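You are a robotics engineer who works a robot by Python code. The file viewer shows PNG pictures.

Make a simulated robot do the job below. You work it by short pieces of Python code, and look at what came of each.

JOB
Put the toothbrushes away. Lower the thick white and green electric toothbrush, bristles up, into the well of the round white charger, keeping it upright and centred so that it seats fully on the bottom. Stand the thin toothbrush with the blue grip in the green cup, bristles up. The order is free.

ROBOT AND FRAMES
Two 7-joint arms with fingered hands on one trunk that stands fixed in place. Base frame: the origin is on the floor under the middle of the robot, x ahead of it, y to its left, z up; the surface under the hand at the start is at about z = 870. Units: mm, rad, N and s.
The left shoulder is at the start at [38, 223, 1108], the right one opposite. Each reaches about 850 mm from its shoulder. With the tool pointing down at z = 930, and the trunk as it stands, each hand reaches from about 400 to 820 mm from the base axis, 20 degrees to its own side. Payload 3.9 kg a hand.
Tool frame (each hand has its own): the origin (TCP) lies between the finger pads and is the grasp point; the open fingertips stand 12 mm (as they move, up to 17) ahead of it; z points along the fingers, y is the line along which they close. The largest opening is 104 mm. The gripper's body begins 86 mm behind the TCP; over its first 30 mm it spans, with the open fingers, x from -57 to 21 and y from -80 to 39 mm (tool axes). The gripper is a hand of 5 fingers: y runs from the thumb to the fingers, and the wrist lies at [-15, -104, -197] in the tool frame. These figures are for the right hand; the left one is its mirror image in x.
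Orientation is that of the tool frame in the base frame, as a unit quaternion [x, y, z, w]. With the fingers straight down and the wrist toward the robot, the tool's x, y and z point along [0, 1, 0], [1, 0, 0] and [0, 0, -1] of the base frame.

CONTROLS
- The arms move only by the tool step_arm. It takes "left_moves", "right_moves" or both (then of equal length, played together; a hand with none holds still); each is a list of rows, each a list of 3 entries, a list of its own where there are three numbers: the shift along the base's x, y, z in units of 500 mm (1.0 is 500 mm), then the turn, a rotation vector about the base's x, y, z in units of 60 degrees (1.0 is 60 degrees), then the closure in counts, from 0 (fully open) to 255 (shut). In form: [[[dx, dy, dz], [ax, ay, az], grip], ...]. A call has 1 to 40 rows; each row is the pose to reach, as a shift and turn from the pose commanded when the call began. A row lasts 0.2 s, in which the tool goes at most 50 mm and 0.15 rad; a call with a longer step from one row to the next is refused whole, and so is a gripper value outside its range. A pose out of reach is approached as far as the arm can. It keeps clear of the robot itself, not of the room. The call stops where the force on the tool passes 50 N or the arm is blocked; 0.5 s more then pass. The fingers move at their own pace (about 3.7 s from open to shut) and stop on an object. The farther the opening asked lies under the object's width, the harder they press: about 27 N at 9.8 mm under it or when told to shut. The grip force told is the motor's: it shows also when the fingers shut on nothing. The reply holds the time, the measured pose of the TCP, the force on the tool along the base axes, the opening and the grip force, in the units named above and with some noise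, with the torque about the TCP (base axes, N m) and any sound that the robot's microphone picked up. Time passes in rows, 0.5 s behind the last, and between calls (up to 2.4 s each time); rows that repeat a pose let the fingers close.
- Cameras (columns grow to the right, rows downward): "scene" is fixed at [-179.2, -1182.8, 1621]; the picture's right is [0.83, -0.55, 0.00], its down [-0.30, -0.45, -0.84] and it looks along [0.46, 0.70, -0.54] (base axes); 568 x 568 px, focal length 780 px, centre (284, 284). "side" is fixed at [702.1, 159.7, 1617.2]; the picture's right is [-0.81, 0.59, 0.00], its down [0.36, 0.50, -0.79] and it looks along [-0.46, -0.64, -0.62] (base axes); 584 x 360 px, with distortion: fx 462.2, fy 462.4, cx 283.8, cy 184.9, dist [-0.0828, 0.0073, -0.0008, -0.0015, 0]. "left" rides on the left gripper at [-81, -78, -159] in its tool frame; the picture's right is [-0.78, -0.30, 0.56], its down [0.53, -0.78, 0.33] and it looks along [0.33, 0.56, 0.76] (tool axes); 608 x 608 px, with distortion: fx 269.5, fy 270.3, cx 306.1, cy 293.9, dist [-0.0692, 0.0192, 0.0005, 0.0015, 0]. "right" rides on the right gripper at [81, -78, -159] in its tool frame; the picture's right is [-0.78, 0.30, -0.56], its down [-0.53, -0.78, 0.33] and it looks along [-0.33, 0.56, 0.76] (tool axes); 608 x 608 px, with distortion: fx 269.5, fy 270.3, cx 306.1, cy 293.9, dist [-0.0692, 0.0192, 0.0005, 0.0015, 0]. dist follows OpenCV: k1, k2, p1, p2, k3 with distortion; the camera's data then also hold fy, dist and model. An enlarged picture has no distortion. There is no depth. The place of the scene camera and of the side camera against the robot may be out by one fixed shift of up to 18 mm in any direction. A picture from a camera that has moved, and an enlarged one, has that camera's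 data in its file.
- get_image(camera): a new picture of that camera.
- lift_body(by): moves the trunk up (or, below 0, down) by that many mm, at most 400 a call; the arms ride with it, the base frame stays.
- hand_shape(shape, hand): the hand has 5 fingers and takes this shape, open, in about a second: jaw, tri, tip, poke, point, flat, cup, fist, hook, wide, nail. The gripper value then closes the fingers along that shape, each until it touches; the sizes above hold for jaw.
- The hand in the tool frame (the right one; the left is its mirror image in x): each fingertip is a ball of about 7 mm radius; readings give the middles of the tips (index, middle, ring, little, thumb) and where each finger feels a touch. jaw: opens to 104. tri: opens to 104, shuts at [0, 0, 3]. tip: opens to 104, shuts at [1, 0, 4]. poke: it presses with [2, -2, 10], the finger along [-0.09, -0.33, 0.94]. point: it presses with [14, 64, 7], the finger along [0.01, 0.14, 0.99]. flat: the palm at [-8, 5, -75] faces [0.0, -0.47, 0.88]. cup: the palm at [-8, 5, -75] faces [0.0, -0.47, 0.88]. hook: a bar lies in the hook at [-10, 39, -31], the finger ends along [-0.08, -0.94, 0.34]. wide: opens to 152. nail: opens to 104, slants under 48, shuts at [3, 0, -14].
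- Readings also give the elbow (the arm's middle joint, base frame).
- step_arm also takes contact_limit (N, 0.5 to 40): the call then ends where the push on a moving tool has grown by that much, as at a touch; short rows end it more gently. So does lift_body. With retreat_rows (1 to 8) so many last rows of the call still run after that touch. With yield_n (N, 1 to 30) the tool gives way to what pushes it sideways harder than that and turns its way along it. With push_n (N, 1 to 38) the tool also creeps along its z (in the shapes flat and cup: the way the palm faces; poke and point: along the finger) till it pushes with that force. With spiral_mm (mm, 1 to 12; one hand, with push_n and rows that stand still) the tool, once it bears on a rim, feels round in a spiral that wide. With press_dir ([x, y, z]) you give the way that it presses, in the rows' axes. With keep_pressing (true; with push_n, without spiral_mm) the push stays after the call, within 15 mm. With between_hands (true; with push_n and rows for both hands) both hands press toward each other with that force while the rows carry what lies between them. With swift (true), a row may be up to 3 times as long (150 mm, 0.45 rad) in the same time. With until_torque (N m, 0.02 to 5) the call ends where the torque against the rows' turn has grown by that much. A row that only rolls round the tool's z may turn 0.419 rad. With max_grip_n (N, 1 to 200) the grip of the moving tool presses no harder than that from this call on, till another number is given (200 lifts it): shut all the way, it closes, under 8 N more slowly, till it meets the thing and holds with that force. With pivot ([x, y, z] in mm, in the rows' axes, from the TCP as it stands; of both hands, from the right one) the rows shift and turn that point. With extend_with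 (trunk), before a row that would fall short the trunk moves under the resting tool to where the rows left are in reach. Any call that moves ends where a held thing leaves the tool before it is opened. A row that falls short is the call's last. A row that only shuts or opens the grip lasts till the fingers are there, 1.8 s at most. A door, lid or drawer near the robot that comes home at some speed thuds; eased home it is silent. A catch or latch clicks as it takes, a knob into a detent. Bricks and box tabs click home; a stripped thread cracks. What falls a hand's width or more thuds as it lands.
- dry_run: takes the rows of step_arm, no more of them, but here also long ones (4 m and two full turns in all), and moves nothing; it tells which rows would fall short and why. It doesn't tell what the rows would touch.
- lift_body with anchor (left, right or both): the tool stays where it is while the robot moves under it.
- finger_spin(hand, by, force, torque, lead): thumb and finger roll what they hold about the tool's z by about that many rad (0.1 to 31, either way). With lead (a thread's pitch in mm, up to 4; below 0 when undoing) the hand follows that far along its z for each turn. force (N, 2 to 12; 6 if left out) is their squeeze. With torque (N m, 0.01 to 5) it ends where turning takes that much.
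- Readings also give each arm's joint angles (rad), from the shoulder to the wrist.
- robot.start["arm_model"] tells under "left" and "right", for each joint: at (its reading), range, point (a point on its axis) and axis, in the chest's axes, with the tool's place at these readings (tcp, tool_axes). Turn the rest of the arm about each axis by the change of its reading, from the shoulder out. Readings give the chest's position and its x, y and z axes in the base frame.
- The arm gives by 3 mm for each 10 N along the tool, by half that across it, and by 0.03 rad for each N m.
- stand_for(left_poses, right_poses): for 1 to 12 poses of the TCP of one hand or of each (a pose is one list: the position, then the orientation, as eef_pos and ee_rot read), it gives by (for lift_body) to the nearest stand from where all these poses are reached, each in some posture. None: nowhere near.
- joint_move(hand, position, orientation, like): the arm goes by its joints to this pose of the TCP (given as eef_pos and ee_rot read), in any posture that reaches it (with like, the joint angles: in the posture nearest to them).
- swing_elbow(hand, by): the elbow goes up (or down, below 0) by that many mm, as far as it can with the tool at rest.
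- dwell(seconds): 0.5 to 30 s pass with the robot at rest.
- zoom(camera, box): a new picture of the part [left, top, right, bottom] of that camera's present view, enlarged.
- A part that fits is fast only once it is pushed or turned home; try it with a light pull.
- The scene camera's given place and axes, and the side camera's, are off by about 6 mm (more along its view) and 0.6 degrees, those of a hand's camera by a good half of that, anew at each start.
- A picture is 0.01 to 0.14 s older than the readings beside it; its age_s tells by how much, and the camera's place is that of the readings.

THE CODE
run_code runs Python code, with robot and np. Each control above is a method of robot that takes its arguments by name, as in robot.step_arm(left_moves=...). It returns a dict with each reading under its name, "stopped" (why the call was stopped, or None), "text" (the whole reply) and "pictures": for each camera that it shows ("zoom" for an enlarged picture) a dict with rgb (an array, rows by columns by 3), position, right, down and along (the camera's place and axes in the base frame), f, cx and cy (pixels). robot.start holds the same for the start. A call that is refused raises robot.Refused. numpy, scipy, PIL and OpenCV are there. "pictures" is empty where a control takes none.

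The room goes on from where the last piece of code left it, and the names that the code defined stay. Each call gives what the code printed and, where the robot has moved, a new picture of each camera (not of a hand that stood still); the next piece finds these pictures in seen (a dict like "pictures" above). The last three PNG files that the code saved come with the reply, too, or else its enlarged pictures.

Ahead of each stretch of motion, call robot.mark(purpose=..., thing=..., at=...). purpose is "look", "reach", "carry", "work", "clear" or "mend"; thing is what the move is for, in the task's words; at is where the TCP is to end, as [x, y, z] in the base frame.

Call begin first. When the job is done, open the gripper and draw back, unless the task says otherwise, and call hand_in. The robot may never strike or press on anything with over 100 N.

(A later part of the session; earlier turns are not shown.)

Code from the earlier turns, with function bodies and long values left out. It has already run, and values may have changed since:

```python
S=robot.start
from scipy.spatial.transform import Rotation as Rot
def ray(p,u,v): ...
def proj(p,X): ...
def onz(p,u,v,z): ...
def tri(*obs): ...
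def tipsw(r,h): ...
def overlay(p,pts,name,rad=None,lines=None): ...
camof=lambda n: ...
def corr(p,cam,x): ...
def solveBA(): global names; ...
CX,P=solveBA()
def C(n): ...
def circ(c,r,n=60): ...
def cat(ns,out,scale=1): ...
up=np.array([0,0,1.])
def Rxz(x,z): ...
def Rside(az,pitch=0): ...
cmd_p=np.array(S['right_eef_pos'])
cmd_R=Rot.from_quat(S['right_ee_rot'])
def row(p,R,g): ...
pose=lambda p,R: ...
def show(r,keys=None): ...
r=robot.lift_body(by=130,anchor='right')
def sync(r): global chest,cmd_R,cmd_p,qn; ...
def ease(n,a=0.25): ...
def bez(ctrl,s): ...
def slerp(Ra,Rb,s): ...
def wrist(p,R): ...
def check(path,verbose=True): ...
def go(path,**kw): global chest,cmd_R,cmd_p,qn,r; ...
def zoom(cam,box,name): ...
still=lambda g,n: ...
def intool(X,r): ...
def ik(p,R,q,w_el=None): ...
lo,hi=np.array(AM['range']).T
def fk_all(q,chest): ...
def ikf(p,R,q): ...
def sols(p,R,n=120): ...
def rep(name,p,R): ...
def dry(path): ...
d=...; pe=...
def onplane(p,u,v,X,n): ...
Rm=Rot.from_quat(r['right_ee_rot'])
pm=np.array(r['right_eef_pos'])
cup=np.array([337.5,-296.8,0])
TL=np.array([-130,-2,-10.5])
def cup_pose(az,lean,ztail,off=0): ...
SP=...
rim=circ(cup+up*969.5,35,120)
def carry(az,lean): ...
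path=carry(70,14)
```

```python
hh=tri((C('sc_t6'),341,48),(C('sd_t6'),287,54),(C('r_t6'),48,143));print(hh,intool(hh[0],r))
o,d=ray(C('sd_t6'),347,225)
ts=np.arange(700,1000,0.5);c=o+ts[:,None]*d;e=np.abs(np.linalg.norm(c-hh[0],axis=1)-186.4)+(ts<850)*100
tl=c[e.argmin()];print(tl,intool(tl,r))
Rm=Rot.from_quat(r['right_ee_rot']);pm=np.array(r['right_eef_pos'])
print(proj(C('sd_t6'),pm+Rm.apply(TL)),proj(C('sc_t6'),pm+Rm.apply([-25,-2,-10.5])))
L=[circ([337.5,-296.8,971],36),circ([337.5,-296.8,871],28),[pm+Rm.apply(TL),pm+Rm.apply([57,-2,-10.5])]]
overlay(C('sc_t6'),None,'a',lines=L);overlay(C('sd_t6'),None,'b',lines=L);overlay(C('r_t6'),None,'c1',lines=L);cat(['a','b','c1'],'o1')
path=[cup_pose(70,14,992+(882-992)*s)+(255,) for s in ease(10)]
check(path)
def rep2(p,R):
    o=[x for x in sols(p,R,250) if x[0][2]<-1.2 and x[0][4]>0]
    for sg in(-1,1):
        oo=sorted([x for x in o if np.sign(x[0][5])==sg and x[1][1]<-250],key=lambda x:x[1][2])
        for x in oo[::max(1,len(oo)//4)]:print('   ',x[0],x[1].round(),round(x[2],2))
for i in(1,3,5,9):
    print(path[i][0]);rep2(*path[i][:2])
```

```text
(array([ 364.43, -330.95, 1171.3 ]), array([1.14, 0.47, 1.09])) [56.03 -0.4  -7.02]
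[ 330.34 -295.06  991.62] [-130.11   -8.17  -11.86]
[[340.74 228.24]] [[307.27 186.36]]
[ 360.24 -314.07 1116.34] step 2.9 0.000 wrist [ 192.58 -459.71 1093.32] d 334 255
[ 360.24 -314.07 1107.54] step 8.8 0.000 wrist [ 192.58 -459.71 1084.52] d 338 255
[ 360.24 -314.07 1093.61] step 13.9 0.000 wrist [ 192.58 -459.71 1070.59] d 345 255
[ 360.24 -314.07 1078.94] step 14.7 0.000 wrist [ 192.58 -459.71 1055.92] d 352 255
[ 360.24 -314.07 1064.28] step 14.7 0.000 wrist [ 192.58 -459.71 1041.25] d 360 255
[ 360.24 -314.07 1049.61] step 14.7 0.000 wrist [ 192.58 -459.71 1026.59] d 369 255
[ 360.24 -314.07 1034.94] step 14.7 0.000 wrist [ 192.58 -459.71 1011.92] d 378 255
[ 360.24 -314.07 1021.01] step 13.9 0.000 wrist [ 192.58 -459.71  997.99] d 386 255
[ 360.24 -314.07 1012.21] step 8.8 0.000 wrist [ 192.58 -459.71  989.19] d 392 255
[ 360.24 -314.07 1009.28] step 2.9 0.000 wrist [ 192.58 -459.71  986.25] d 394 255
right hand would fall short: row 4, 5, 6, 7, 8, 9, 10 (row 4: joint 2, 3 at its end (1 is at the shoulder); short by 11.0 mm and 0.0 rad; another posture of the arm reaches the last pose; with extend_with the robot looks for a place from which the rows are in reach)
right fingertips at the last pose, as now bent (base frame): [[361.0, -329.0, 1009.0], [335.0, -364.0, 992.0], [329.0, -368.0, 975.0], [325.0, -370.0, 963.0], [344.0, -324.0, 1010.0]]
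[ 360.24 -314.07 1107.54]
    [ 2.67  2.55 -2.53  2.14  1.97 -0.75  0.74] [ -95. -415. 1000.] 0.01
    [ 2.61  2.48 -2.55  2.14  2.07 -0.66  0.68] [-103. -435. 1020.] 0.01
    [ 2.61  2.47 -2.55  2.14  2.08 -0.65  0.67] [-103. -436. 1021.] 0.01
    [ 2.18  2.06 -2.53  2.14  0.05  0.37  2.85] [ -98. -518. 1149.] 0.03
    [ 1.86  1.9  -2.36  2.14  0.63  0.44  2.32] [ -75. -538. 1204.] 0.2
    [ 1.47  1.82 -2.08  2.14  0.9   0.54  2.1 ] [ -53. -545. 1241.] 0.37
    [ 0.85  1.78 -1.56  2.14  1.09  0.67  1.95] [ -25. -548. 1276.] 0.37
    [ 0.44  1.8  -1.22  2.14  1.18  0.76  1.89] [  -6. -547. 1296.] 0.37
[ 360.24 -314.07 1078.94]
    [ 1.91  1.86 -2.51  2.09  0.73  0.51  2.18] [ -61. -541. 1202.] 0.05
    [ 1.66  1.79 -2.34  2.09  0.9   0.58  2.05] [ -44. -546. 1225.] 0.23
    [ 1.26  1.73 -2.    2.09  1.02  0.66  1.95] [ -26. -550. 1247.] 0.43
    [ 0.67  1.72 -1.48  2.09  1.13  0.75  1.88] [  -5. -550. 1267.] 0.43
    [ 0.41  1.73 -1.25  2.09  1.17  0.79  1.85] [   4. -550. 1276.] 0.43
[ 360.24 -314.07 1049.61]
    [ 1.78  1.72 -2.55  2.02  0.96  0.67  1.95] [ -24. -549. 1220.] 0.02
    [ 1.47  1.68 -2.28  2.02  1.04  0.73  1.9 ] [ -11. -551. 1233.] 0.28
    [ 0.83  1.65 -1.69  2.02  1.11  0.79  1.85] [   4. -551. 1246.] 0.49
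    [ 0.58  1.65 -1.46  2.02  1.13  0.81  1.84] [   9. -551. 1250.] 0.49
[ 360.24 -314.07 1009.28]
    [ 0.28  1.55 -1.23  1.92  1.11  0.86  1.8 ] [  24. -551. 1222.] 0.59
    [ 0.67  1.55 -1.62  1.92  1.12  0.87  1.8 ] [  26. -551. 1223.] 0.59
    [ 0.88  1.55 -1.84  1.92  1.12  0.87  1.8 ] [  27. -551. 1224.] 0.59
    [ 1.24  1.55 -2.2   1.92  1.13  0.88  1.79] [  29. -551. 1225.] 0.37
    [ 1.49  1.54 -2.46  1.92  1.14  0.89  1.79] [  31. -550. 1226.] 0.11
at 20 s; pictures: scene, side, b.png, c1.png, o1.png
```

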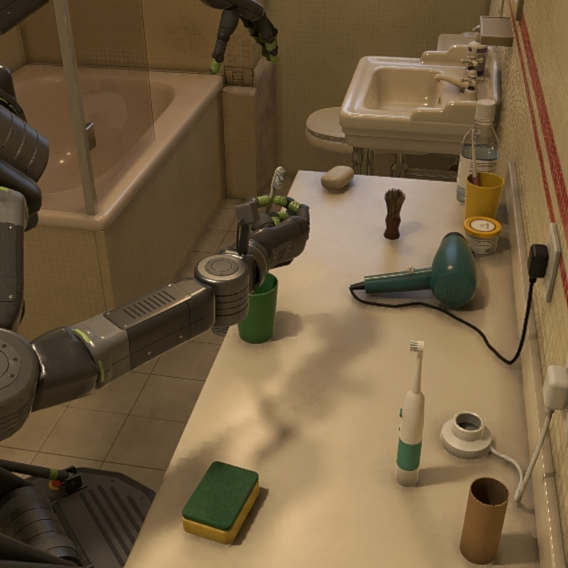

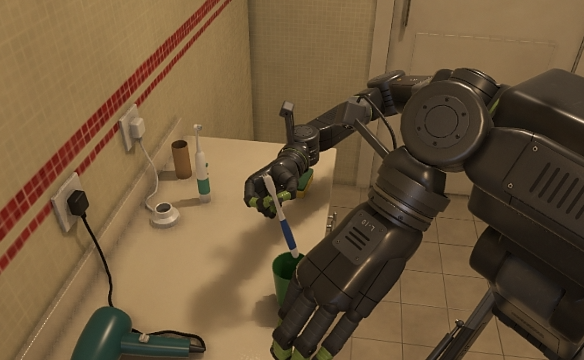

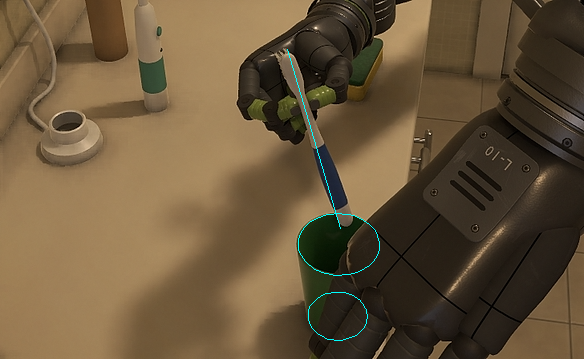

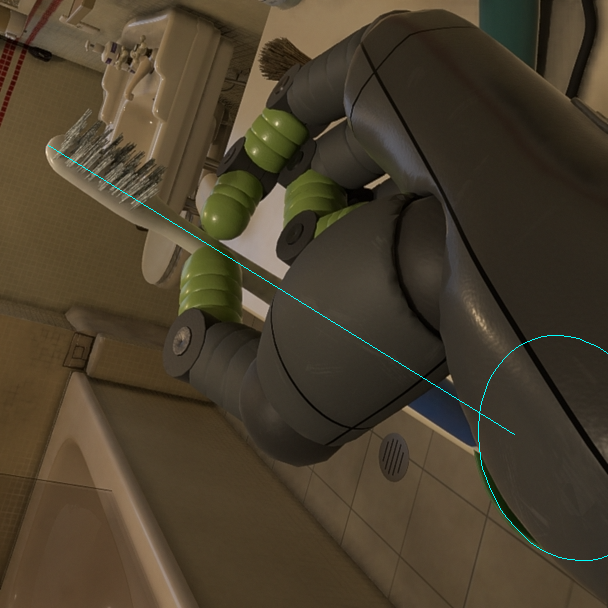

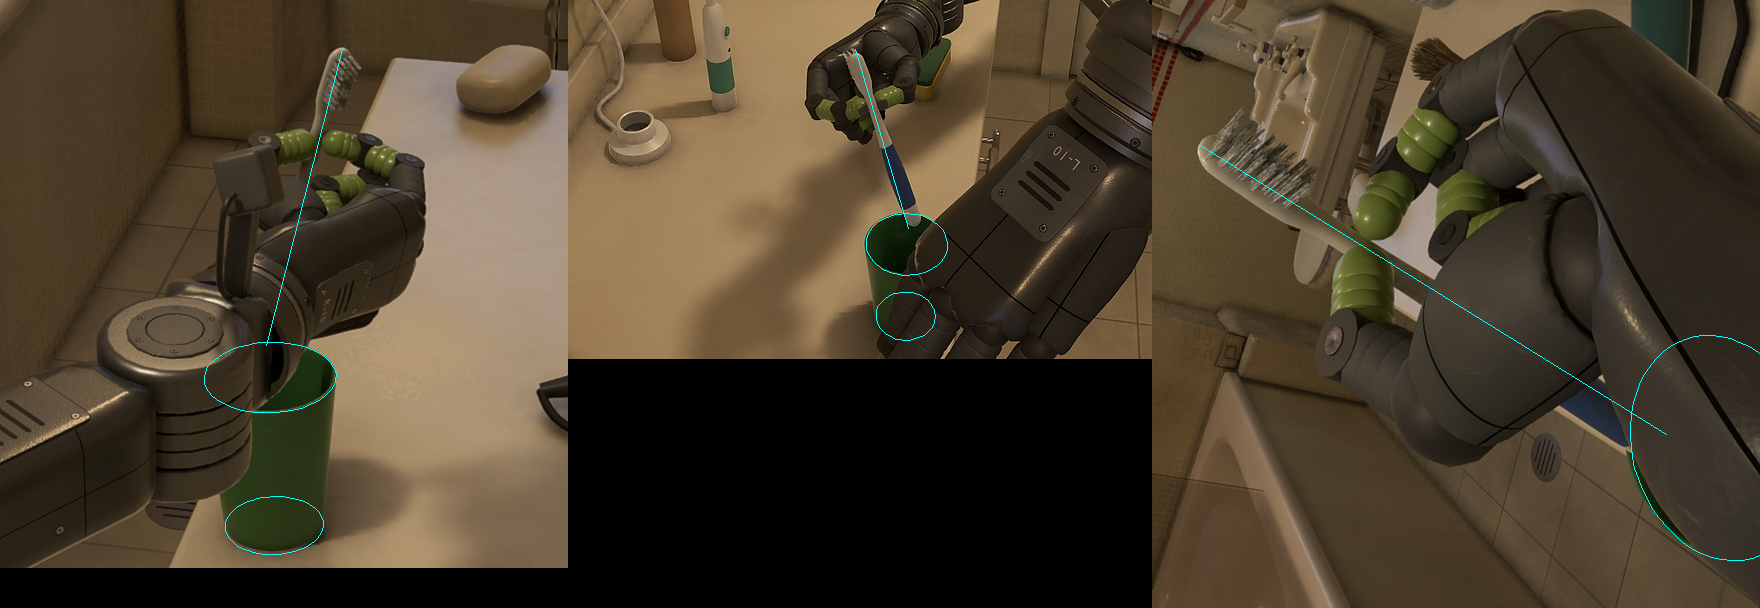

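```python
r=robot.lift_body(by=-108);sync(r);show(r)
zoom('scene',[200,210,340,350],'sc_t7')
zoom('side',[220,210,340,320],'sd_t7')
zoom('right',[225,240,465,480],'r_t7')
```

```text
t: 21.8
right_eef_pos: [359.3, -313.0, 1010.7]
right_ee_rot: [0.571, 0.316, 0.578, -0.49]
right_contact_force: [-0.4, 0.8, 0.4]
right_wrist_torque: [0.03, 0.01, 0.0]
right_grip_width: 2.9
right_grip_force: 6.1
right_shape: nail
right_fingertips: [[3.9, 7.3, -13.3], [-8.6, -3.8, -57.5], [-24.9, -4.4, -66.3], [-36.6, -5.0, -71.4], [2.6, -11.7, -15.1]]
right_touch: [[0.0, 2.5, -9.2], -, -, -, [0.8, -6.2, -11.3]]
right_joint angles: [2.386, 2.295, -2.466, 2.217, 2.477, -0.459, 0.386]
right_elbow: [-109.3, -476.9, 980.7]
trunk travel left (down, up): [-249.0, 142.0]
chest position: [-8.7, -3.0, 1134.9]
chest axes: [[0.9973, 0.0001, -0.0734], [0.0, 1.0, 0.0018], [0.0734, -0.0018, 0.9973]]
stopped: None
at 22 s; pictures: scene, right, left, side, sc_t7.png, sd_t7.png, r_t7.png
```

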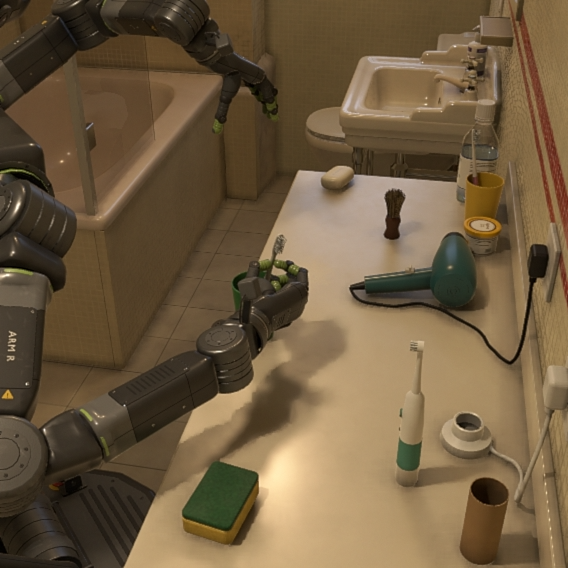

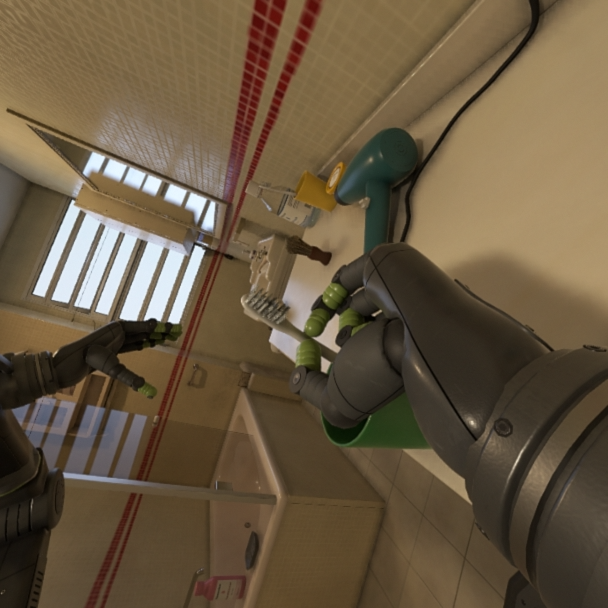

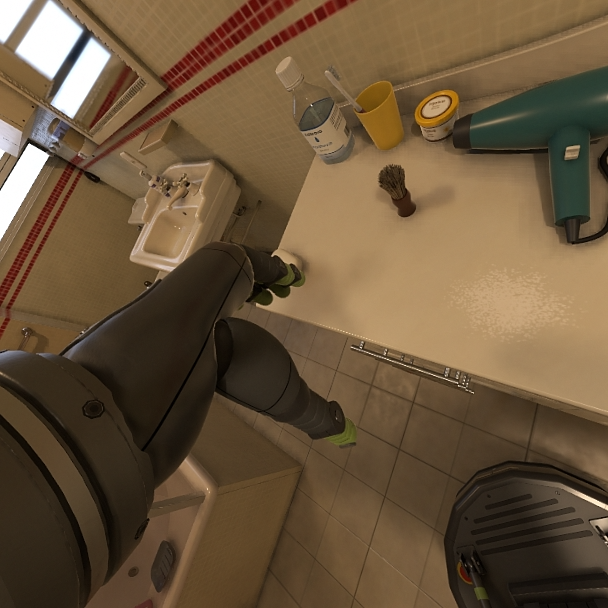

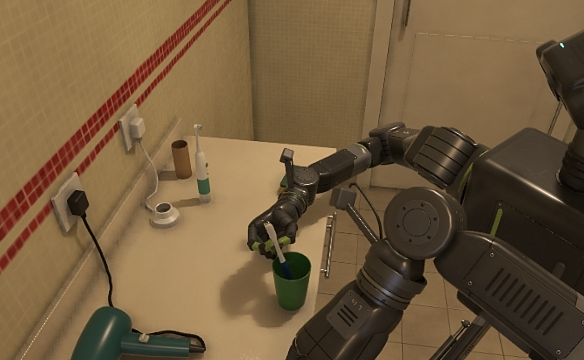

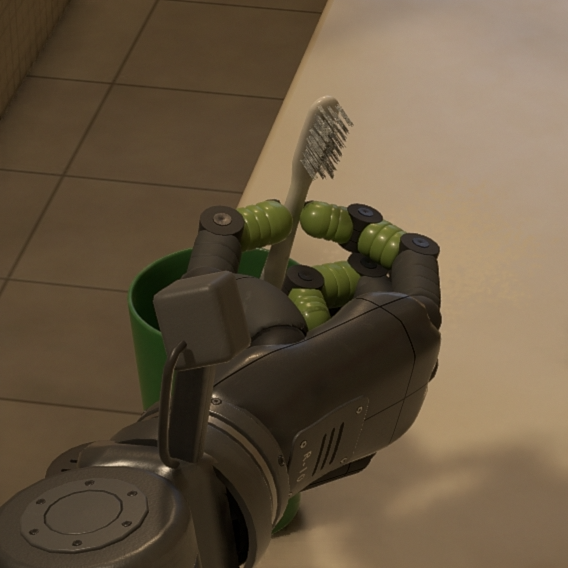

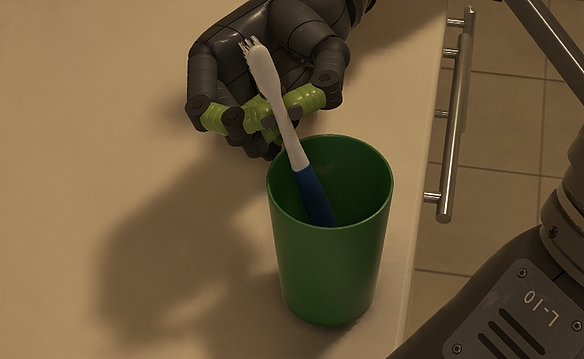

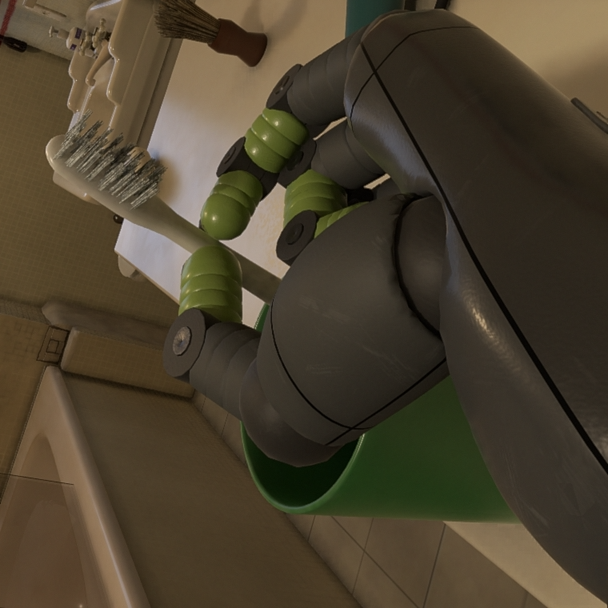

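```python
path=[(cmd_p-up*z,cmd_R,255) for z in (2,4,6,7.5,9,10.5,12)]
if check(path,False): go(path,contact_limit=1.5)
zoom('side',[220,210,340,320],'sd_t7')
zoom('right',[225,240,465,480],'r_t7')
```

```text
every row is in reach
right fingertips at the last pose, as now bent (base frame): [[361.0, -329.0, 999.0], [335.0, -364.0, 982.0], [329.0, -368.0, 965.0], [325.0, -370.0, 953.0], [344.0, -324.0, 1000.0]]
t: 23.5
right_eef_pos: [358.3, -312.2, 1004.2]
right_ee_rot: [0.571, 0.315, 0.577, -0.491]
right_contact_force: [-1.0, 0.7, -1.1]
right_wrist_torque: [0.0, 0.01, 0.01]
right_grip_width: 2.8
right_grip_force: 6.3
right_shape: nail
right_fingertips: [[3.9, 7.3, -13.3], [-8.6, -3.8, -57.5], [-24.9, -4.4, -66.3], [-36.6, -5.0, -71.4], [2.9, -10.7, -14.7]]
right_touch: [[0.0, 1.9, -9.1], -, -, -, [2.3, -6.6, -11.2]]
right_joint angles: [2.398, 2.306, -2.489, 2.206, 2.473, -0.468, 0.368]
right_elbow: [-111.6, -475.5, 976.3]
right joints allow a turn about the tool's z of: [2.269, -0.349]
trunk travel left (down, up): [-249.0, 142.0]
chest position: [-8.3, -3.1, 1134.9]
chest axes: [[0.9973, 0.0001, -0.0738], [0.0, 1.0, 0.0018], [0.0738, -0.0018, 0.9973]]
stopped in row 6 (right hand): the force on the tool changed by as much as was asked; the commanded pose now lies on the row's line, as far along as the tool got
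stopped: stopped in row 6 (right hand): the force on the tool changed by as much as was asked; the commanded pose now lies on the row's line, as far along as the tool got
at 24 s; pictures: scene, right, side, sd_t7.png, r_t7.png
```

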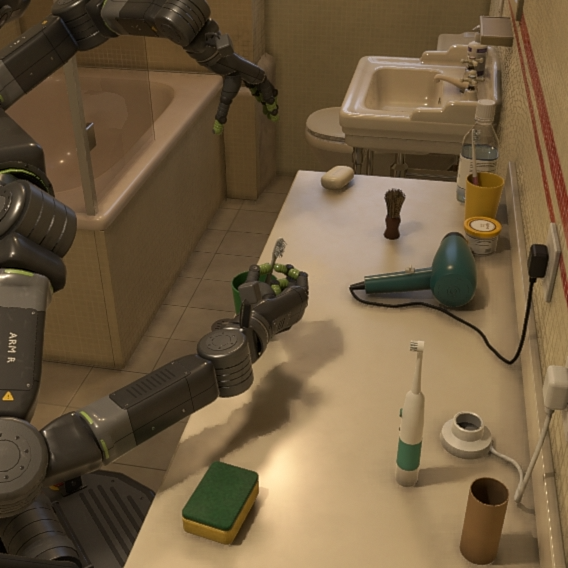

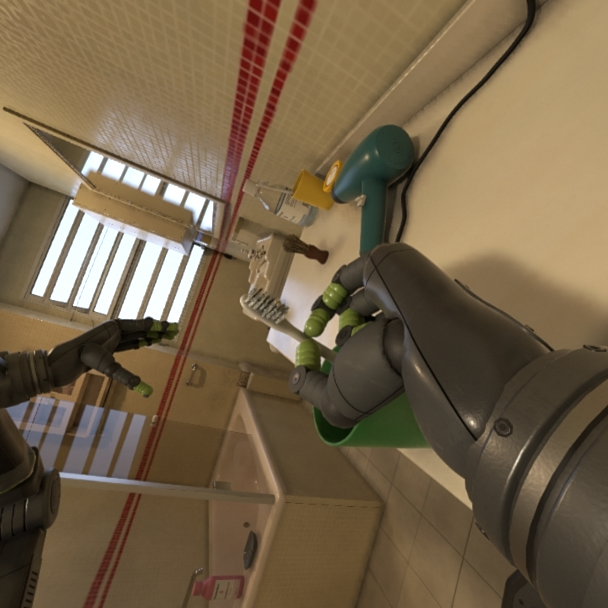

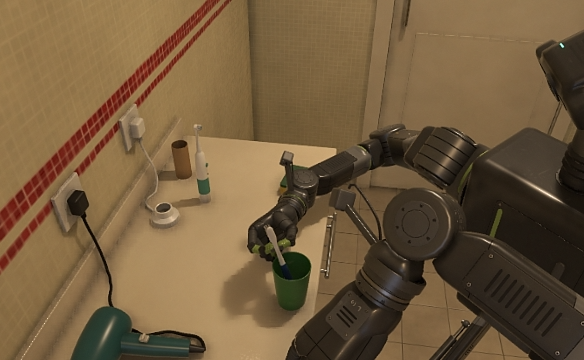

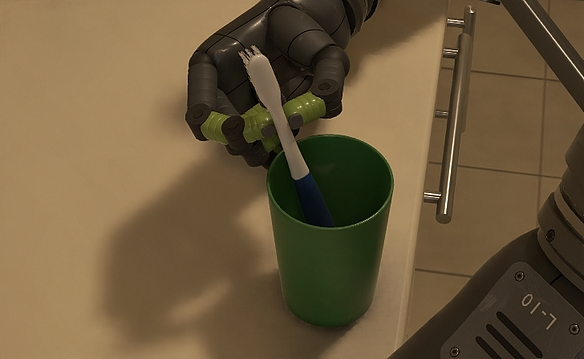

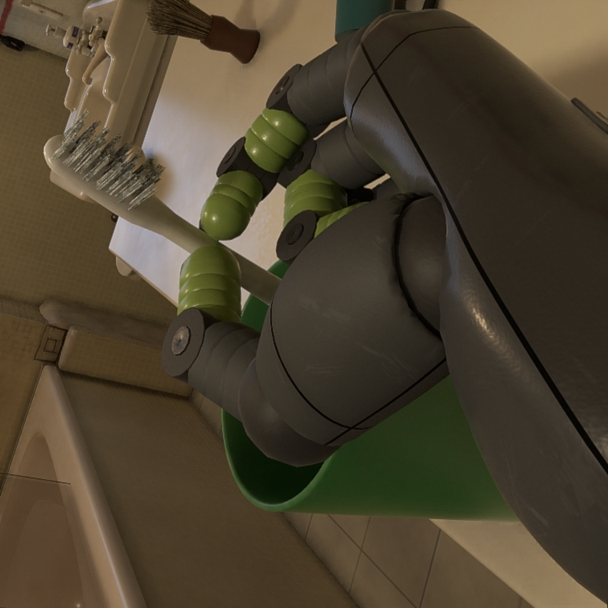

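```python
def rep3(name,p,R,n=150):
    o=sols(p,R,n);print(name,'wrist',wrist(np.array(p,float),R))
    for sg in(-1,1):
        oo=sorted([x for x in o if np.sign(x[0][5])==sg and x[1][1]<-280 and x[0][2]<1.5],key=lambda x:x[1][2])
        for x in oo[::max(1,len(oo)//7)]:print('   ',x[0],x[1].round(),round(x[2],2))
EL=np.array([329.3,-671.3,958]);WELL=np.array([440.3,-664,0])
for az in(-45,-20):
    rep3(f'el {az}',EL,Rside(az));rep3(f'ch {az}',WELL+up*985,Rside(az))
back=cmd_R.apply([0,0,-1]);back[2]=0;back/=np.linalg.norm(back)
def trans(az,hz,out):
    Re=Rside(az);pre=EL-Re.apply([0,0,70])+up*5
    p1=cmd_p+back*35+up*8
    path=[(cmd_p+(p1-cmd_p)*s,cmd_R,160) for s in(.2,.55,1)]
    w1=wrist(p1,cmd_R);w2=wrist(pre,Re)
    for s in ease(18):
        R=slerp(cmd_R,Re,s);w=bez([w1,(w1+w2)/2+up*hz+np.array([0,-out,0]),w2],s)
        path.append((w-R.apply([-15,-104,-197]),R,100))
    return path
for az in(-45,-30,-15):
    for hz,out in[(0,0),(100,0),(200,0),(100,80)]:
        path=trans(az,hz,out)+[(EL,Rside(az),100),(EL+up*55,Rside(az),100),(WELL+up*1013,Rside(az),100),(WELL+up*975,Rside(az),100)]
        print(az,hz,out,dry(path)['text'].split('\n')[0][:230])
```

```text
el -45 wrist [ 263.54 -458.46  943.  ]
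    [ 0.05  0.19  0.69  1.98 -0.97 -0.94  2.5 ] [  40. -300.  813.] 0.51
    [-0.21  0.59  0.44  1.98 -0.81 -1.33  2.84] [ -27. -414.  872.] 0.16
    [ 1.78  1.61 -2.37  1.98 -0.12 -1.84 -2.52] [  35. -552. 1119.] 0.17
    [ 1.47  1.6  -2.07  1.98 -0.1  -1.84 -2.5 ] [  38. -552. 1122.] 0.17
    [ 0.91  1.6  -1.53  1.98 -0.09 -1.84 -2.49] [  41. -552. 1125.] 0.16
    [ 0.36  1.6  -0.98  1.98 -0.08 -1.84 -2.47] [  44. -552. 1129.] 0.16
    [-0.21  1.63 -0.44  1.98 -0.04 -1.85 -2.43] [  51. -551. 1138.] 0.16
    [-0.8   2.15 -0.27  1.98  0.43 -1.73 -1.85] [ 177. -501. 1230.] 0.27
    [ 0.05  0.19  0.69  1.98  2.18  0.94 -0.65] [  40. -300.  813.] 0.54
    [-0.03  0.31  0.6   1.98  2.21  1.06 -0.54] [  14. -334.  824.] 0.54
    [-0.13  0.44  0.52  1.98  2.26  1.2  -0.42] [ -10. -374.  844.] 0.54
    [-0.21  0.59  0.44  1.98  2.33  1.33 -0.3 ] [ -27. -414.  872.] 0.54
    [-0.31  0.77  0.36  1.98  2.42  1.48 -0.15] [ -38. -456.  911.] 0.44
    [-0.38  0.92  0.29  1.98  2.52  1.58 -0.02] [ -38. -488.  950.] 0.35
    [-0.48  1.11  0.23  1.98  2.65  1.7   0.16] [ -27. -519. 1002.] 0.21
    [-0.8   2.15 -0.27  1.98 -2.71  1.73  1.29] [ 177. -501. 1230.] 0.15
    [-0.84  2.23 -0.3   1.98 -2.65  1.69  1.37] [ 197. -487. 1237.] 0.21
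ch -45 wrist [ 374.54 -451.16  970.  ]
    [ 0.4   0.19  0.56  1.72 -1.16 -0.95  2.48] [ 150. -298.  836.] 0.52
    [ 0.22  0.6   0.21  1.72 -0.89 -1.36  2.74] [  91. -413.  871.] 0.26
    [ 0.19  0.85 -0.01  1.72 -0.7  -1.55  2.93] [  76. -470.  921.] 0.07
    [ 0.72  1.32 -0.99  1.72 -0.19 -1.79 -2.85] [  99. -537. 1061.] 0.16
    [ 1.    1.35 -1.33  1.72 -0.11 -1.8  -2.77] [ 107. -539. 1081.] 0.2
    [ 1.46  1.34 -1.88  1.72  0.   -1.81 -2.65] [ 121. -539. 1110.] 0.2
    [ 1.71  1.31 -2.18  1.72  0.08 -1.81 -2.58] [ 131. -537. 1128.] 0.2
    [-0.95  2.13  0.18  1.72  0.45 -1.71 -2.21] [ 193. -499. 1208.] 0.2
    [ 0.4   0.19  0.56  1.72  1.98  0.95 -0.66] [ 150. -298.  836.] 0.6
    [ 0.31  0.35  0.41  1.72  2.08  1.12 -0.56] [ 121. -345.  841.] 0.76
    [ 0.22  0.63  0.19  1.72  2.27  1.38 -0.38] [  88. -420.  876.] 0.59
    [ 0.2   0.73  0.1   1.72  2.35  1.46 -0.3 ] [  81. -444.  895.] 0.51
    [ 0.2   0.93 -0.09  1.72  2.52  1.6  -0.14] [  75. -486.  941.] 0.35
    [ 0.36  1.2  -0.49  1.72  2.78  1.74  0.12] [  84. -525. 1014.] 0.08
    [-0.95  2.13  0.18  1.72 -2.69  1.71  0.93] [ 193. -499. 1208.] 0.17
    [-0.94  2.46 -0.14  1.72 -2.4   1.51  1.22] [ 256. -433. 1248.] 0.11
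el -20 wrist [ 179.75 -506.19  943.  ]
    [ 0.02  0.13  1.01  2.02  0.04 -0.52  1.66] [  23. -283.  810.] 0.5
    [-0.24  0.31  0.85  2.02 -0.33 -0.57  2.29] [ -50. -340.  836.] 0.5
    [-0.57  0.62  0.69  2.02 -0.59 -0.78  2.95] [-111. -425.  916.] 0.05
    [-0.95  0.97  0.65  2.02 -0.63 -1.06 -2.85] [-111. -500. 1027.] 0.15
    [ 1.68  1.92 -2.27  2.02 -0.55 -1.26 -2.52] [ -67. -537. 1116.] 0.29
    [ 1.12  1.83 -1.87  2.02 -0.49 -1.36 -2.34] [ -28. -546. 1160.] 0.5
    [ 0.43  1.82 -1.33  2.02 -0.42 -1.44 -2.17] [  13. -546. 1193.] 0.5
    [-0.39  1.99 -0.76  2.02 -0.26 -1.55 -1.86] [  97. -529. 1234.] 0.46
    [-0.23  0.31  0.85  2.02  2.82  0.57 -0.86] [ -49. -338.  836.] 0.04
    [ 2.6   2.54 -2.44  2.02  2.56  0.77 -0.22] [-109. -420.  910.] 0.03
    [ 2.26  2.23 -2.5   2.02  2.51  1.01  0.22] [-116. -490. 1008.] 0.07
    [ 2.15  2.15 -2.48  2.02  2.52  1.08  0.32] [-108. -505. 1037.] 0.09
    [ 1.62  1.91 -2.24  2.02  2.59  1.28  0.65] [ -62. -538. 1122.] 0.27
    [ 1.12  1.83 -1.87  2.02  2.65  1.36  0.8 ] [ -28. -546. 1160.] 0.21
    [ 0.49  1.82 -1.37  2.02  2.72  1.44  0.96] [  10. -546. 1190.] 0.14
ch -20 wrist [ 290.75 -498.89  970.  ]
    [ 0.27  0.21  0.79  1.85 -0.33 -0.59  1.85] [ 107. -306.  824.] 0.61
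    [ 0.2   0.29  0.72  1.85 -0.41 -0.64  2.04] [  84. -329.  826.] 0.66
    [-0.12  0.73  0.43  1.85 -0.54 -0.91  2.76] [   2. -448.  894.] 0.24
    [ 1.88  1.62 -2.34  1.85 -0.32 -1.31 -2.62] [  32. -552. 1119.] 0.23
    [ 1.55  1.61 -2.02  1.85 -0.31 -1.32 -2.6 ] [  35. -552. 1124.] 0.4
    [ 0.9   1.61 -1.39  1.85 -0.3  -1.33 -2.57] [  39. -552. 1130.] 0.43
    [ 0.28  1.62 -0.8   1.85 -0.29 -1.33 -2.54] [  44. -552. 1138.] 0.46
    [-0.52  1.9  -0.25  1.85 -0.13 -1.4  -2.22] [ 105. -535. 1207.] 0.61
    [ 0.27  0.21  0.79  1.85  2.81  0.59 -1.29] [ 107. -306.  824.] 0.05
    [ 0.24  0.25  0.76  1.85  2.77  0.61 -1.2 ] [  96. -317.  825.] 0.09
    [-0.04  0.6   0.51  1.85  2.6   0.83 -0.56] [  18. -416.  867.] 0.26
    [-0.34  1.07  0.29  1.85  2.65  1.11  0.03] [ -11. -515.  987.] 0.21
    [ 1.94  1.62 -2.39  1.85  2.82  1.31  0.52] [  32. -552. 1118.] 0.04
    [ 1.65  1.61 -2.11  1.85  2.83  1.32  0.54] [  34. -552. 1122.] 0.03
    [ 1.19  1.61 -1.67  1.85  2.84  1.32  0.56] [  37. -552. 1127.] 0.03
    [ 0.71  1.61 -1.21  1.85  2.85  1.33  0.57] [  40. -552. 1132.] 0.02
-45 0 0 right hand would fall short: row 21, 22, 23, 24, 25 (row 21: joint 3, 5 at its end (1 is at the shoulder); short by 3.0 mm and 0.035 rad; another posture of the arm reaches the last pose; with extend_with the robot looks for a pla
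-45 100 0 right hand would fall short: row 21, 22, 23, 24, 25 (row 21: joint 3, 5 at its end (1 is at the shoulder); short by 4.0 mm and 0.017 rad; another posture of the arm reaches the last pose; with extend_with the robot looks for a pla
-45 200 0 right hand would fall short: row 21, 22, 23, 24, 25 (row 21: joint 3, 5 at its end (1 is at the shoulder); short by 5.0 mm and 0.017 rad; another posture of the arm reaches the last pose; with extend_with the robot looks for a pla
-45 100 80 right hand would fall short: row 21, 22, 23, 24, 25 (row 21: joint 3, 5 at its end (1 is at the shoulder); short by 4.0 mm and 0.017 rad; another posture of the arm reaches the last pose; with extend_with the robot looks for a pla
-30 0 0 right hand would fall short: row 24, 25 (row 24: joint 3, 5 at its end (1 is at the shoulder); short by 39.0 mm and 0.017 rad; another posture of the arm reaches the last pose; with extend_with the robot looks for a place from whi
-30 100 0 right hand would fall short: row 24, 25 (row 24: joint 3, 5 at its end (1 is at the shoulder); short by 39.0 mm and 0.017 rad; another posture of the arm reaches the last pose; with extend_with the robot looks for a place from whi
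-30 200 0 right hand would fall short: row 24, 25 (row 24: joint 3, 5 at its end (1 is at the shoulder); short by 39.0 mm and 0.017 rad; another posture of the arm reaches the last pose; with extend_with the robot looks for a place from whi
-30 100 80 right hand would fall short: row 24, 25 (row 24: joint 3, 5 at its end (1 is at the shoulder); short by 39.0 mm and 0.017 rad; another posture of the arm reaches the last pose; with extend_with the robot looks for a place from whi
-15 0 0 every row is in reach
-15 100 0 every row is in reach
-15 200 0 every row is in reach
-15 100 80 every row is in reach
at 24 s; pictures: scene, side
```

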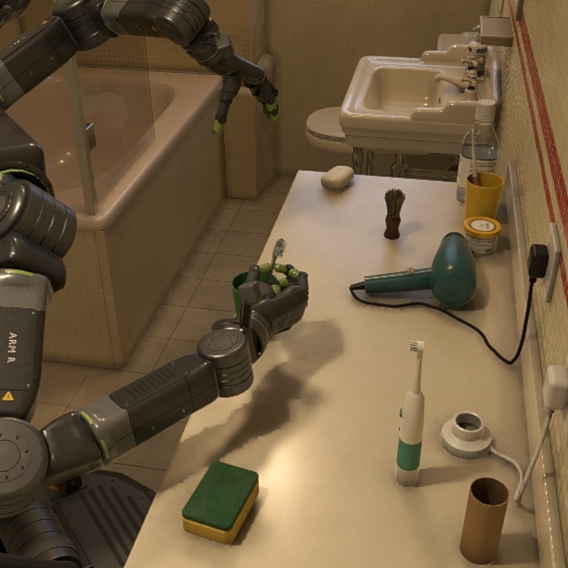

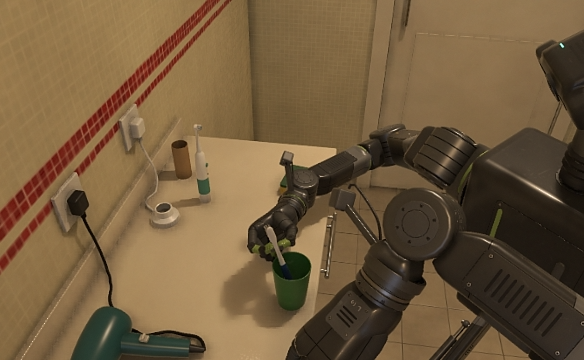

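```python
sc0=corr(S['pictures']['scene'],'scene',CX);sd0=corr(S['pictures']['side'],'side',CX);r0=corr(S['pictures']['right'],'right',CX)
print('sponge',tri((sc0,258,472),(r0,287,495)),tri((sc0,215,461),(r0,250,513)),tri((sc0,183,514),(r0,264,588)),tri((sc0,230,529),(r0,300,562)))
print('plug',tri((sc0,556,385),(sd0,137,127)),'cordbend',tri((sc0,517,498),(sd0,147,203)))
print('edge',onz(sc0,127,567,871),onz(sc0,298,171,871))
def best(p,R,q):
    # walk the self-motion from q, give the best margin in this branch
    q,pts,J,e=ikf(p,R,q);out=[]
    for sg in(1,-1):
        qq=q.copy();nprev=None;JJ=J
        for k in range(40):
            n=np.linalg.svd(JJ)[2][-1]
            if nprev is None:n=n*sg*np.sign(n[0])
            elif n@nprev<0:n=-n
            nprev=n;qq,pp,JJ,e=ikf(p,R,qq+0.05*n)
            out.append((min((qq-lo).min(),(hi-qq).min()),qq.copy(),pp[3]))
    return max(out,key=lambda x:x[0])
seed=np.array([1.62,1.91,-2.24,2.02,2.59,1.28,0.65])
for az in(-30,-20,-10,0,10,20):
    for nm,p in[('el',EL),('ch hi',WELL+up*1012),('ch lo',WELL+up*975)]:
        m,q,el=best(p,Rside(az),seed);print(az,nm,round(m,2),q,el.round(),wrist(p,Rside(az)).round())
```

```text
sponge (array([ 163.86, -580.28,  903.48]), array([0.73, 0.73])) (array([ 129.76, -531.79,  900.85]), array([0.93, 0.93])) (array([  57.08, -586.61,  901.79]), array([0.3, 0.3])) (array([  91.28, -635.36,  901.1 ]), array([1.12, 1.12]))
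plug (array([ 425.51, -786.64, 1064.41]), array([0.37, 0.37])) cordbend (array([ 444.09, -763.22,  856.13]), array([5.88, 5.88]))
edge [ -20.53 -594.72  871.  ] [755.29 195.48 871.  ]
-30 el 0.14 [ 1.86  1.85 -2.42  2.03  2.72  1.49  0.53] [ -40. -543. 1101.] [ 211. -483.  943.]
-30 ch hi -0.1 [ 0.35  1.54 -0.69  1.87  2.96  1.52  0.39] [  52. -551. 1114.] [ 322. -475.  997.]
-30 ch lo -0.03 [ 0.38  1.47 -0.79  1.81  2.89  1.52  0.44] [  59. -548. 1092.] [ 322. -475.  960.]
-20 el 0.28 [ 1.7   1.93 -2.28  2.02  2.58  1.26  0.61] [ -68. -536. 1114.] [ 180. -506.  943.]
-20 ch hi 0.03 [ 2.23  1.72 -2.53  1.89  2.83  1.26  0.35] [  10. -550. 1099.] [ 291. -499.  997.]
-20 ch lo 0.05 [ 2.    1.6  -2.49  1.83  2.81  1.32  0.56] [  38. -552. 1118.] [ 291. -499.  960.]
-10 el 0.44 [ 1.44  1.95 -2.12  1.96  2.42  1.09  0.83] [ -73. -535. 1144.] [ 153. -535.  943.]
-10 ch hi 0.15 [ 2.17  1.84 -2.41  1.87  2.72  0.97  0.33] [ -26. -543. 1083.] [ 264. -527.  997.]
-10 ch lo 0.22 [ 1.86  1.71 -2.33  1.82  2.65  1.07  0.6 ] [   4. -550. 1113.] [ 264. -527.  960.]
0 el 0.63 [ 1.07  1.93 -1.91  1.88  2.21  1.03  1.15] [ -55. -537. 1180.] [ 132. -567.  943.]
0 ch hi 0.33 [ 1.03  1.79 -1.54  1.82  2.54  0.86  0.8 ] [ -10. -548. 1162.] [ 243. -560.  997.]
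0 ch lo 0.42 [ 1.61  1.75 -2.11  1.76  2.45  0.86  0.79] [ -11. -549. 1124.] [ 243. -560.  960.]
10 el 0.66 [ 0.46  1.9  -1.55  1.76  2.03  1.14  1.51] [  -2. -540. 1214.] [ 117. -603.  943.]
10 ch hi 0.65 [ 1.19  1.82 -1.68  1.72  2.22  0.66  1.06] [ -24. -546. 1157.] [ 228. -596.  997.]
10 ch lo 0.71 [ 1.25  1.75 -1.83  1.66  2.15  0.73  1.14] [  -9. -550. 1144.] [ 228. -596.  960.]
20 el 0.68 [ 0.49  1.88 -1.59  1.62  1.77  1.12  1.73] [  -3. -542. 1207.] [ 109. -641.  943.]
20 ch hi 0.75 [ 1.02  1.81 -1.57  1.59  1.77  0.61  1.54] [ -16. -547. 1167.] [ 220. -634.  997.]
20 ch lo 0.82 [ 0.89  1.74 -1.56  1.53  1.78  0.72  1.56] [   5. -550. 1157.] [ 220. -634.  960.]
at 24 s; pictures: none, as the robot has not moved
```

```python
p1=cmd_p+back*58+up*10
robot.mark(purpose='clear',thing='thin toothbrush with the blue grip',at=[float(x) for x in p1])
path=[(cmd_p,cmd_R,192)]+[(bez([cmd_p,cmd_p+back*20+up*8,p1],s),cmd_R,165) for s in ease(6,0.35)]
if check(path): go(path)
zoom('scene',[200,210,340,350],'sc_t8')
zoom('side',[220,210,340,320],'sd_t8')
```

```text
[ 358.3 -312.2 1004.2] step 0.0 0.000 wrist [ 190.94 -458.14  980.87] d 322 192
[ 357.41 -314.55 1005.15] step 2.7 0.000 wrist [ 190.05 -460.48  981.82] d 322 165
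[ 354.46 -322.34 1007.75] step 8.7 0.000 wrist [ 187.11 -468.28  984.42] d 326 165
[ 349.63 -335.12 1010.7 ] step 14.0 0.000 wrist [ 182.27 -481.05  987.37] d 332 165
[ 343.97 -350.09 1012.87] step 16.2 0.000 wrist [ 176.61 -496.03  989.53] d 340 165
[ 339.4  -362.17 1013.93] step 13.0 0.000 wrist [ 172.04 -508.11  990.6 ] d 347 165
[ 337.78 -366.45 1014.2 ] step 4.6 0.000 wrist [ 170.42 -512.38  990.87] d 350 165
every row is in reach
right fingertips at the last pose, as now bent (base frame): [[341.0, -384.0, 1014.0], [314.0, -418.0, 997.0], [308.0, -422.0, 981.0], [304.0, -424.0, 968.0], [324.0, -378.0, 1017.0]]
t: 26.1
right_eef_pos: [338.8, -367.5, 1012.6]
right_ee_rot: [0.571, 0.315, 0.577, -0.491]
right_contact_force: [-1.2, -0.3, -0.2]
right_wrist_torque: [0.0, -0.04, 0.04]
right_grip_width: 36.6
right_grip_force: 0.0
right_shape: nail
right_fingertips: [[2.0, 26.1, -14.4], [-8.9, -3.9, -47.4], [-25.9, -7.0, -55.4], [-36.3, -7.5, -62.6], [1.5, -25.9, -14.9]]
right_joint angles: [2.349, 2.356, -2.314, 2.098, 2.536, -0.675, 0.372]
right_elbow: [-128.5, -464.4, 977.4]
right joints allow a turn about the tool's z of: [2.269, -0.873]
trunk travel left (down, up): [-249.0, 142.0]
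chest position: [-8.5, -3.2, 1134.9]
chest axes: [[0.9973, 0.0002, -0.0736], [0.0, 1.0, 0.0019], [0.0736, -0.0019, 0.9973]]
stopped: None
at 26 s; pictures: scene, right, side, sc_t8.png, sd_t8.png
```

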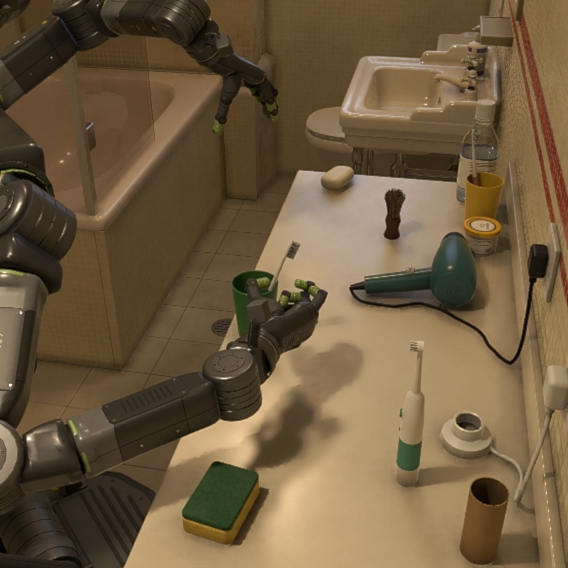

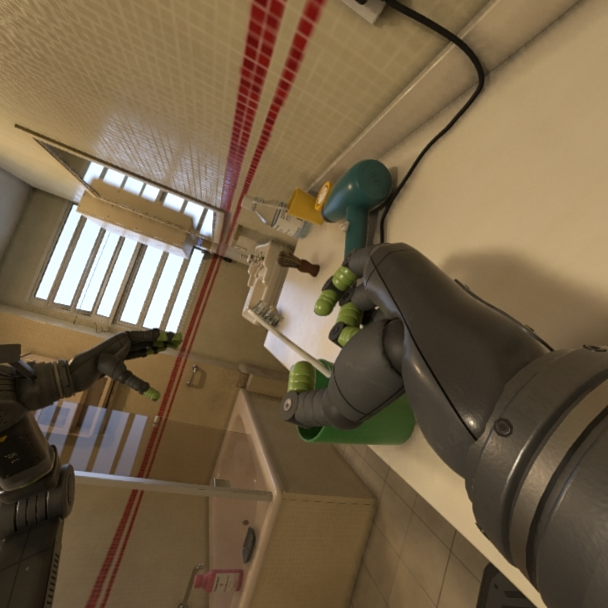

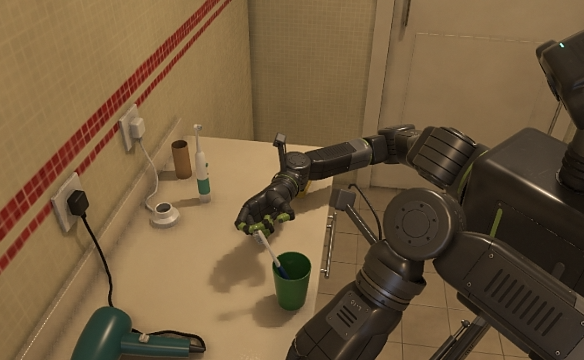

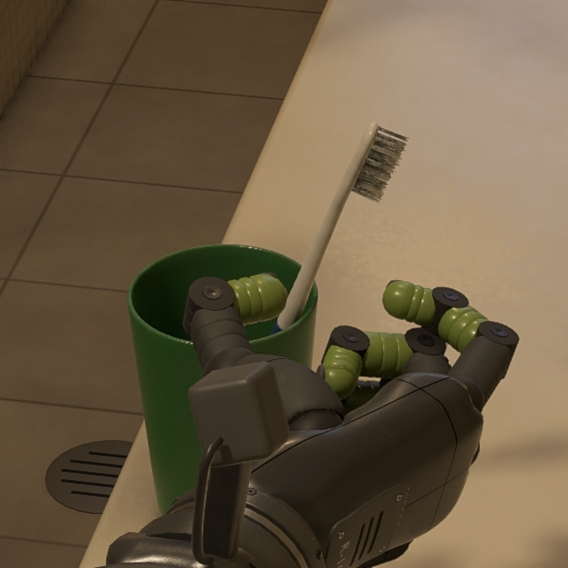

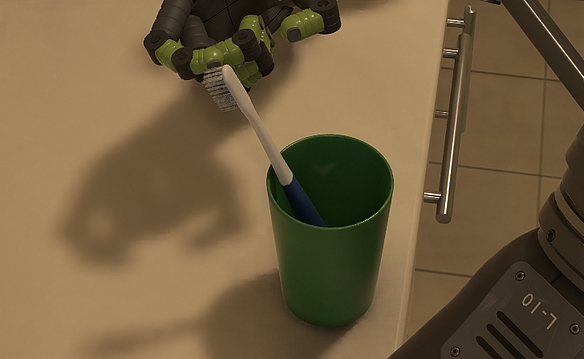

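```python
a=tri((C('sc_t8'),374,124),(C('sd_t8'),226,66));b=tri((C('sc_t8'),283,328),(C('sd_t8'),288,181))
ax=(a[0]-b[0])/np.linalg.norm(a[0]-b[0]);print(a,b,np.degrees(np.arccos(ax[2])),'tail',a[0]-ax*186.4)
TB=np.array([a[0]-ax*s for s in range(0,100,10)]);print(intool(TB,r))
HS=np.array([(8,40,4,8),(-9,40,4,8),(0,-40,3,9),(8,48,-20,10),(-9,55,-20,10),(8,45,-45,11),(-9,50,-45,11),(0,-50,-30,12),(-28,22,-42,10),(-44,8,-50,10),(-48,16,-88,12),(-45,-30,-110,14),(-15,-60,-140,36),(-15,-104,-197,37)],float)
def clr(p,R):
    W=p+R.apply(HS[:,:3])
    el=(np.linalg.norm(W[:,:2]-EL[:2],axis=1)-HS[:,3]-15).min()
    cp=(np.linalg.norm(W[:,None]-rim[None],axis=2).min(1)-HS[:,3]).min()
    tb=(np.linalg.norm(W[:,None]-TB[None],axis=2).min(1)-HS[:,3]-6).min()
    return np.round([el,cp,tb,(W[:,2]-HS[:,3]).min()])
Re=Rside(-20);pre=EL-Re.apply([0,0,55])+up*6
path=[(bez([cmd_p,[335,-470,1012],[245,-600,985],pre-Re.apply([0,0,25]),pre],s),slerp(cmd_R,Re,min(1,s*1.08)),95) for s in ease(17)]
for x in path:print(clr(*x[:2]))
check(path)
ext=path+[(EL,Re,100),(EL+up*25,Re,100),(EL+up*55,Re,100)]+[(EL+up*55+(WELL+up*1013-EL-up*55)*s,Rside(-20+20*s),100) for s in ease(6)]+[(WELL+up*z,Rside(0),100) for z in(1000,990,975)]
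print(dry(ext)['text'])
```

```text
(array([ 378.87, -338.76, 1052.22]), array([0.35, 0.35])) (array([ 352.1 , -317.84,  961.88]), array([1.04, 1.04])) 20.612668787464365 tail [ 327.16 -298.36  877.75]
[[ 37.85  20.16  46.49]
 [ 27.96  18.75  46.14]
 [ 18.06  17.33  45.78]
 [  8.17  15.91  45.42]
 [ -1.72  14.5   45.06]
 [-11.61  13.08  44.7 ]
 [-21.51  11.67  44.34]
 [-31.4   10.25  43.98]
 [-41.29   8.84  43.62]
 [-51.19   7.42  43.26]]
[168.  53.  37. 940.]
[165.  58.  50. 940.]
[161.  68.  70. 940.]
[149.  86.  89. 939.]
[118. 111. 116. 937.]
[ 88. 137. 145. 933.]
[ 68. 164. 172. 930.]
[ 49. 189. 198. 925.]
[ 43. 211. 221. 921.]
[ 37. 230. 240. 917.]
[ 38. 245. 256. 913.]
[ 42. 253. 265. 909.]
[ 46. 241. 268. 906.]
[ 47. 218. 246. 905.]
[ 45. 213. 241. 904.]
[ 42. 212. 240. 904.]
[ 42. 212. 239. 904.]
[ 337.63 -370.28 1014.11] step 3.8 0.016 wrist [ 168.01 -513.65  991.26] d 350 95
[ 336.69 -381.93 1013.68] step 11.7 0.047 wrist [ 160.51 -517.39  992.26] d 350 95
[ 333.66 -401.69 1012.51] step 20.0 0.079 wrist [ 147.39 -523.29  993.35] d 350 95
[ 327.   -429.69 1010.05] step 28.9 0.111 wrist [ 128.51 -530.61  993.77] d 350 95
[ 316.51 -463.18 1006.02] step 35.3 0.134 wrist [ 106.4  -537.53  992.73] d 351 95
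[ 304.67 -495.75 1001.1 ] step 35.0 0.135 wrist [  86.51 -541.96  990.25] d 353 95
[ 292.89 -526.35  995.63] step 33.2 0.135 wrist [  70.47 -543.55  986.58] d 353 95
[ 282.25 -554.33  989.89] step 30.5 0.135 wrist [  59.45 -542.18  981.98] d 353 95
[ 273.57 -579.17  984.17] step 26.9 0.135 wrist [  54.28 -537.86  976.72] d 351 95
[ 267.45 -600.53  978.73] step 22.9 0.135 wrist [  55.49 -530.78  971.05] d 347 95
[ 264.22 -618.18  973.82] step 18.6 0.135 wrist [  63.29 -521.22  965.23] d 343 95
[ 264.   -632.08  969.68] step 14.5 0.135 wrist [  77.58 -509.63  959.51] d 337 95
[ 266.58 -642.24  966.55] step 10.9 0.134 wrist [  97.76 -496.65  954.17] d 333 95
[ 270.59 -648.08  964.83] step 7.3 0.111 wrist [ 118.56 -485.22  950.18] d 330 95
[ 274.28 -650.93  964.17] step 4.7 0.015 wrist [ 124.73 -485.82  949.17] d 333 95
[ 276.76 -652.16  964.01] step 2.8 0.000 wrist [ 127.21 -487.05  949.01] d 335 95
[ 277.62 -652.49  964.  ] step 0.9 0.000 wrist [ 128.07 -487.38  949.  ] d 335 95
right hand would fall short: row 8, 9, 10, 11, 12, 13, 14, 15, 16 (row 8: joint 2, 5 at its end (1 is at the shoulder); short by 10.0 mm and 0.052 rad; another posture of the arm reaches the last pose; with extend_with the robot looks for a place from which the rows are in reach)
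right fingertips at the last pose, as now bent (base frame): [[257.0, -673.0, 966.0], [236.0, -634.0, 955.0], [229.0, -628.0, 939.0], [223.0, -625.0, 927.0], [274.0, -624.0, 965.0]]
right hand would fall short: row 8, 9, 10, 11, 12, 13, 14, 15, 16 (row 8: joint 2, 5 at its end (1 is at the shoulder); short by 10.0 mm and 0.052 rad; another posture of the arm reaches the last pose; with extend_with the robot looks for a place from which the rows are in reach)
right fingertips at the last pose, as now bent (base frame): [[427.0, -691.0, 977.0], [394.0, -661.0, 966.0], [386.0, -658.0, 950.0], [379.0, -657.0, 938.0], [426.0, -639.0, 976.0]]
at 26 s; pictures: scene, side
```

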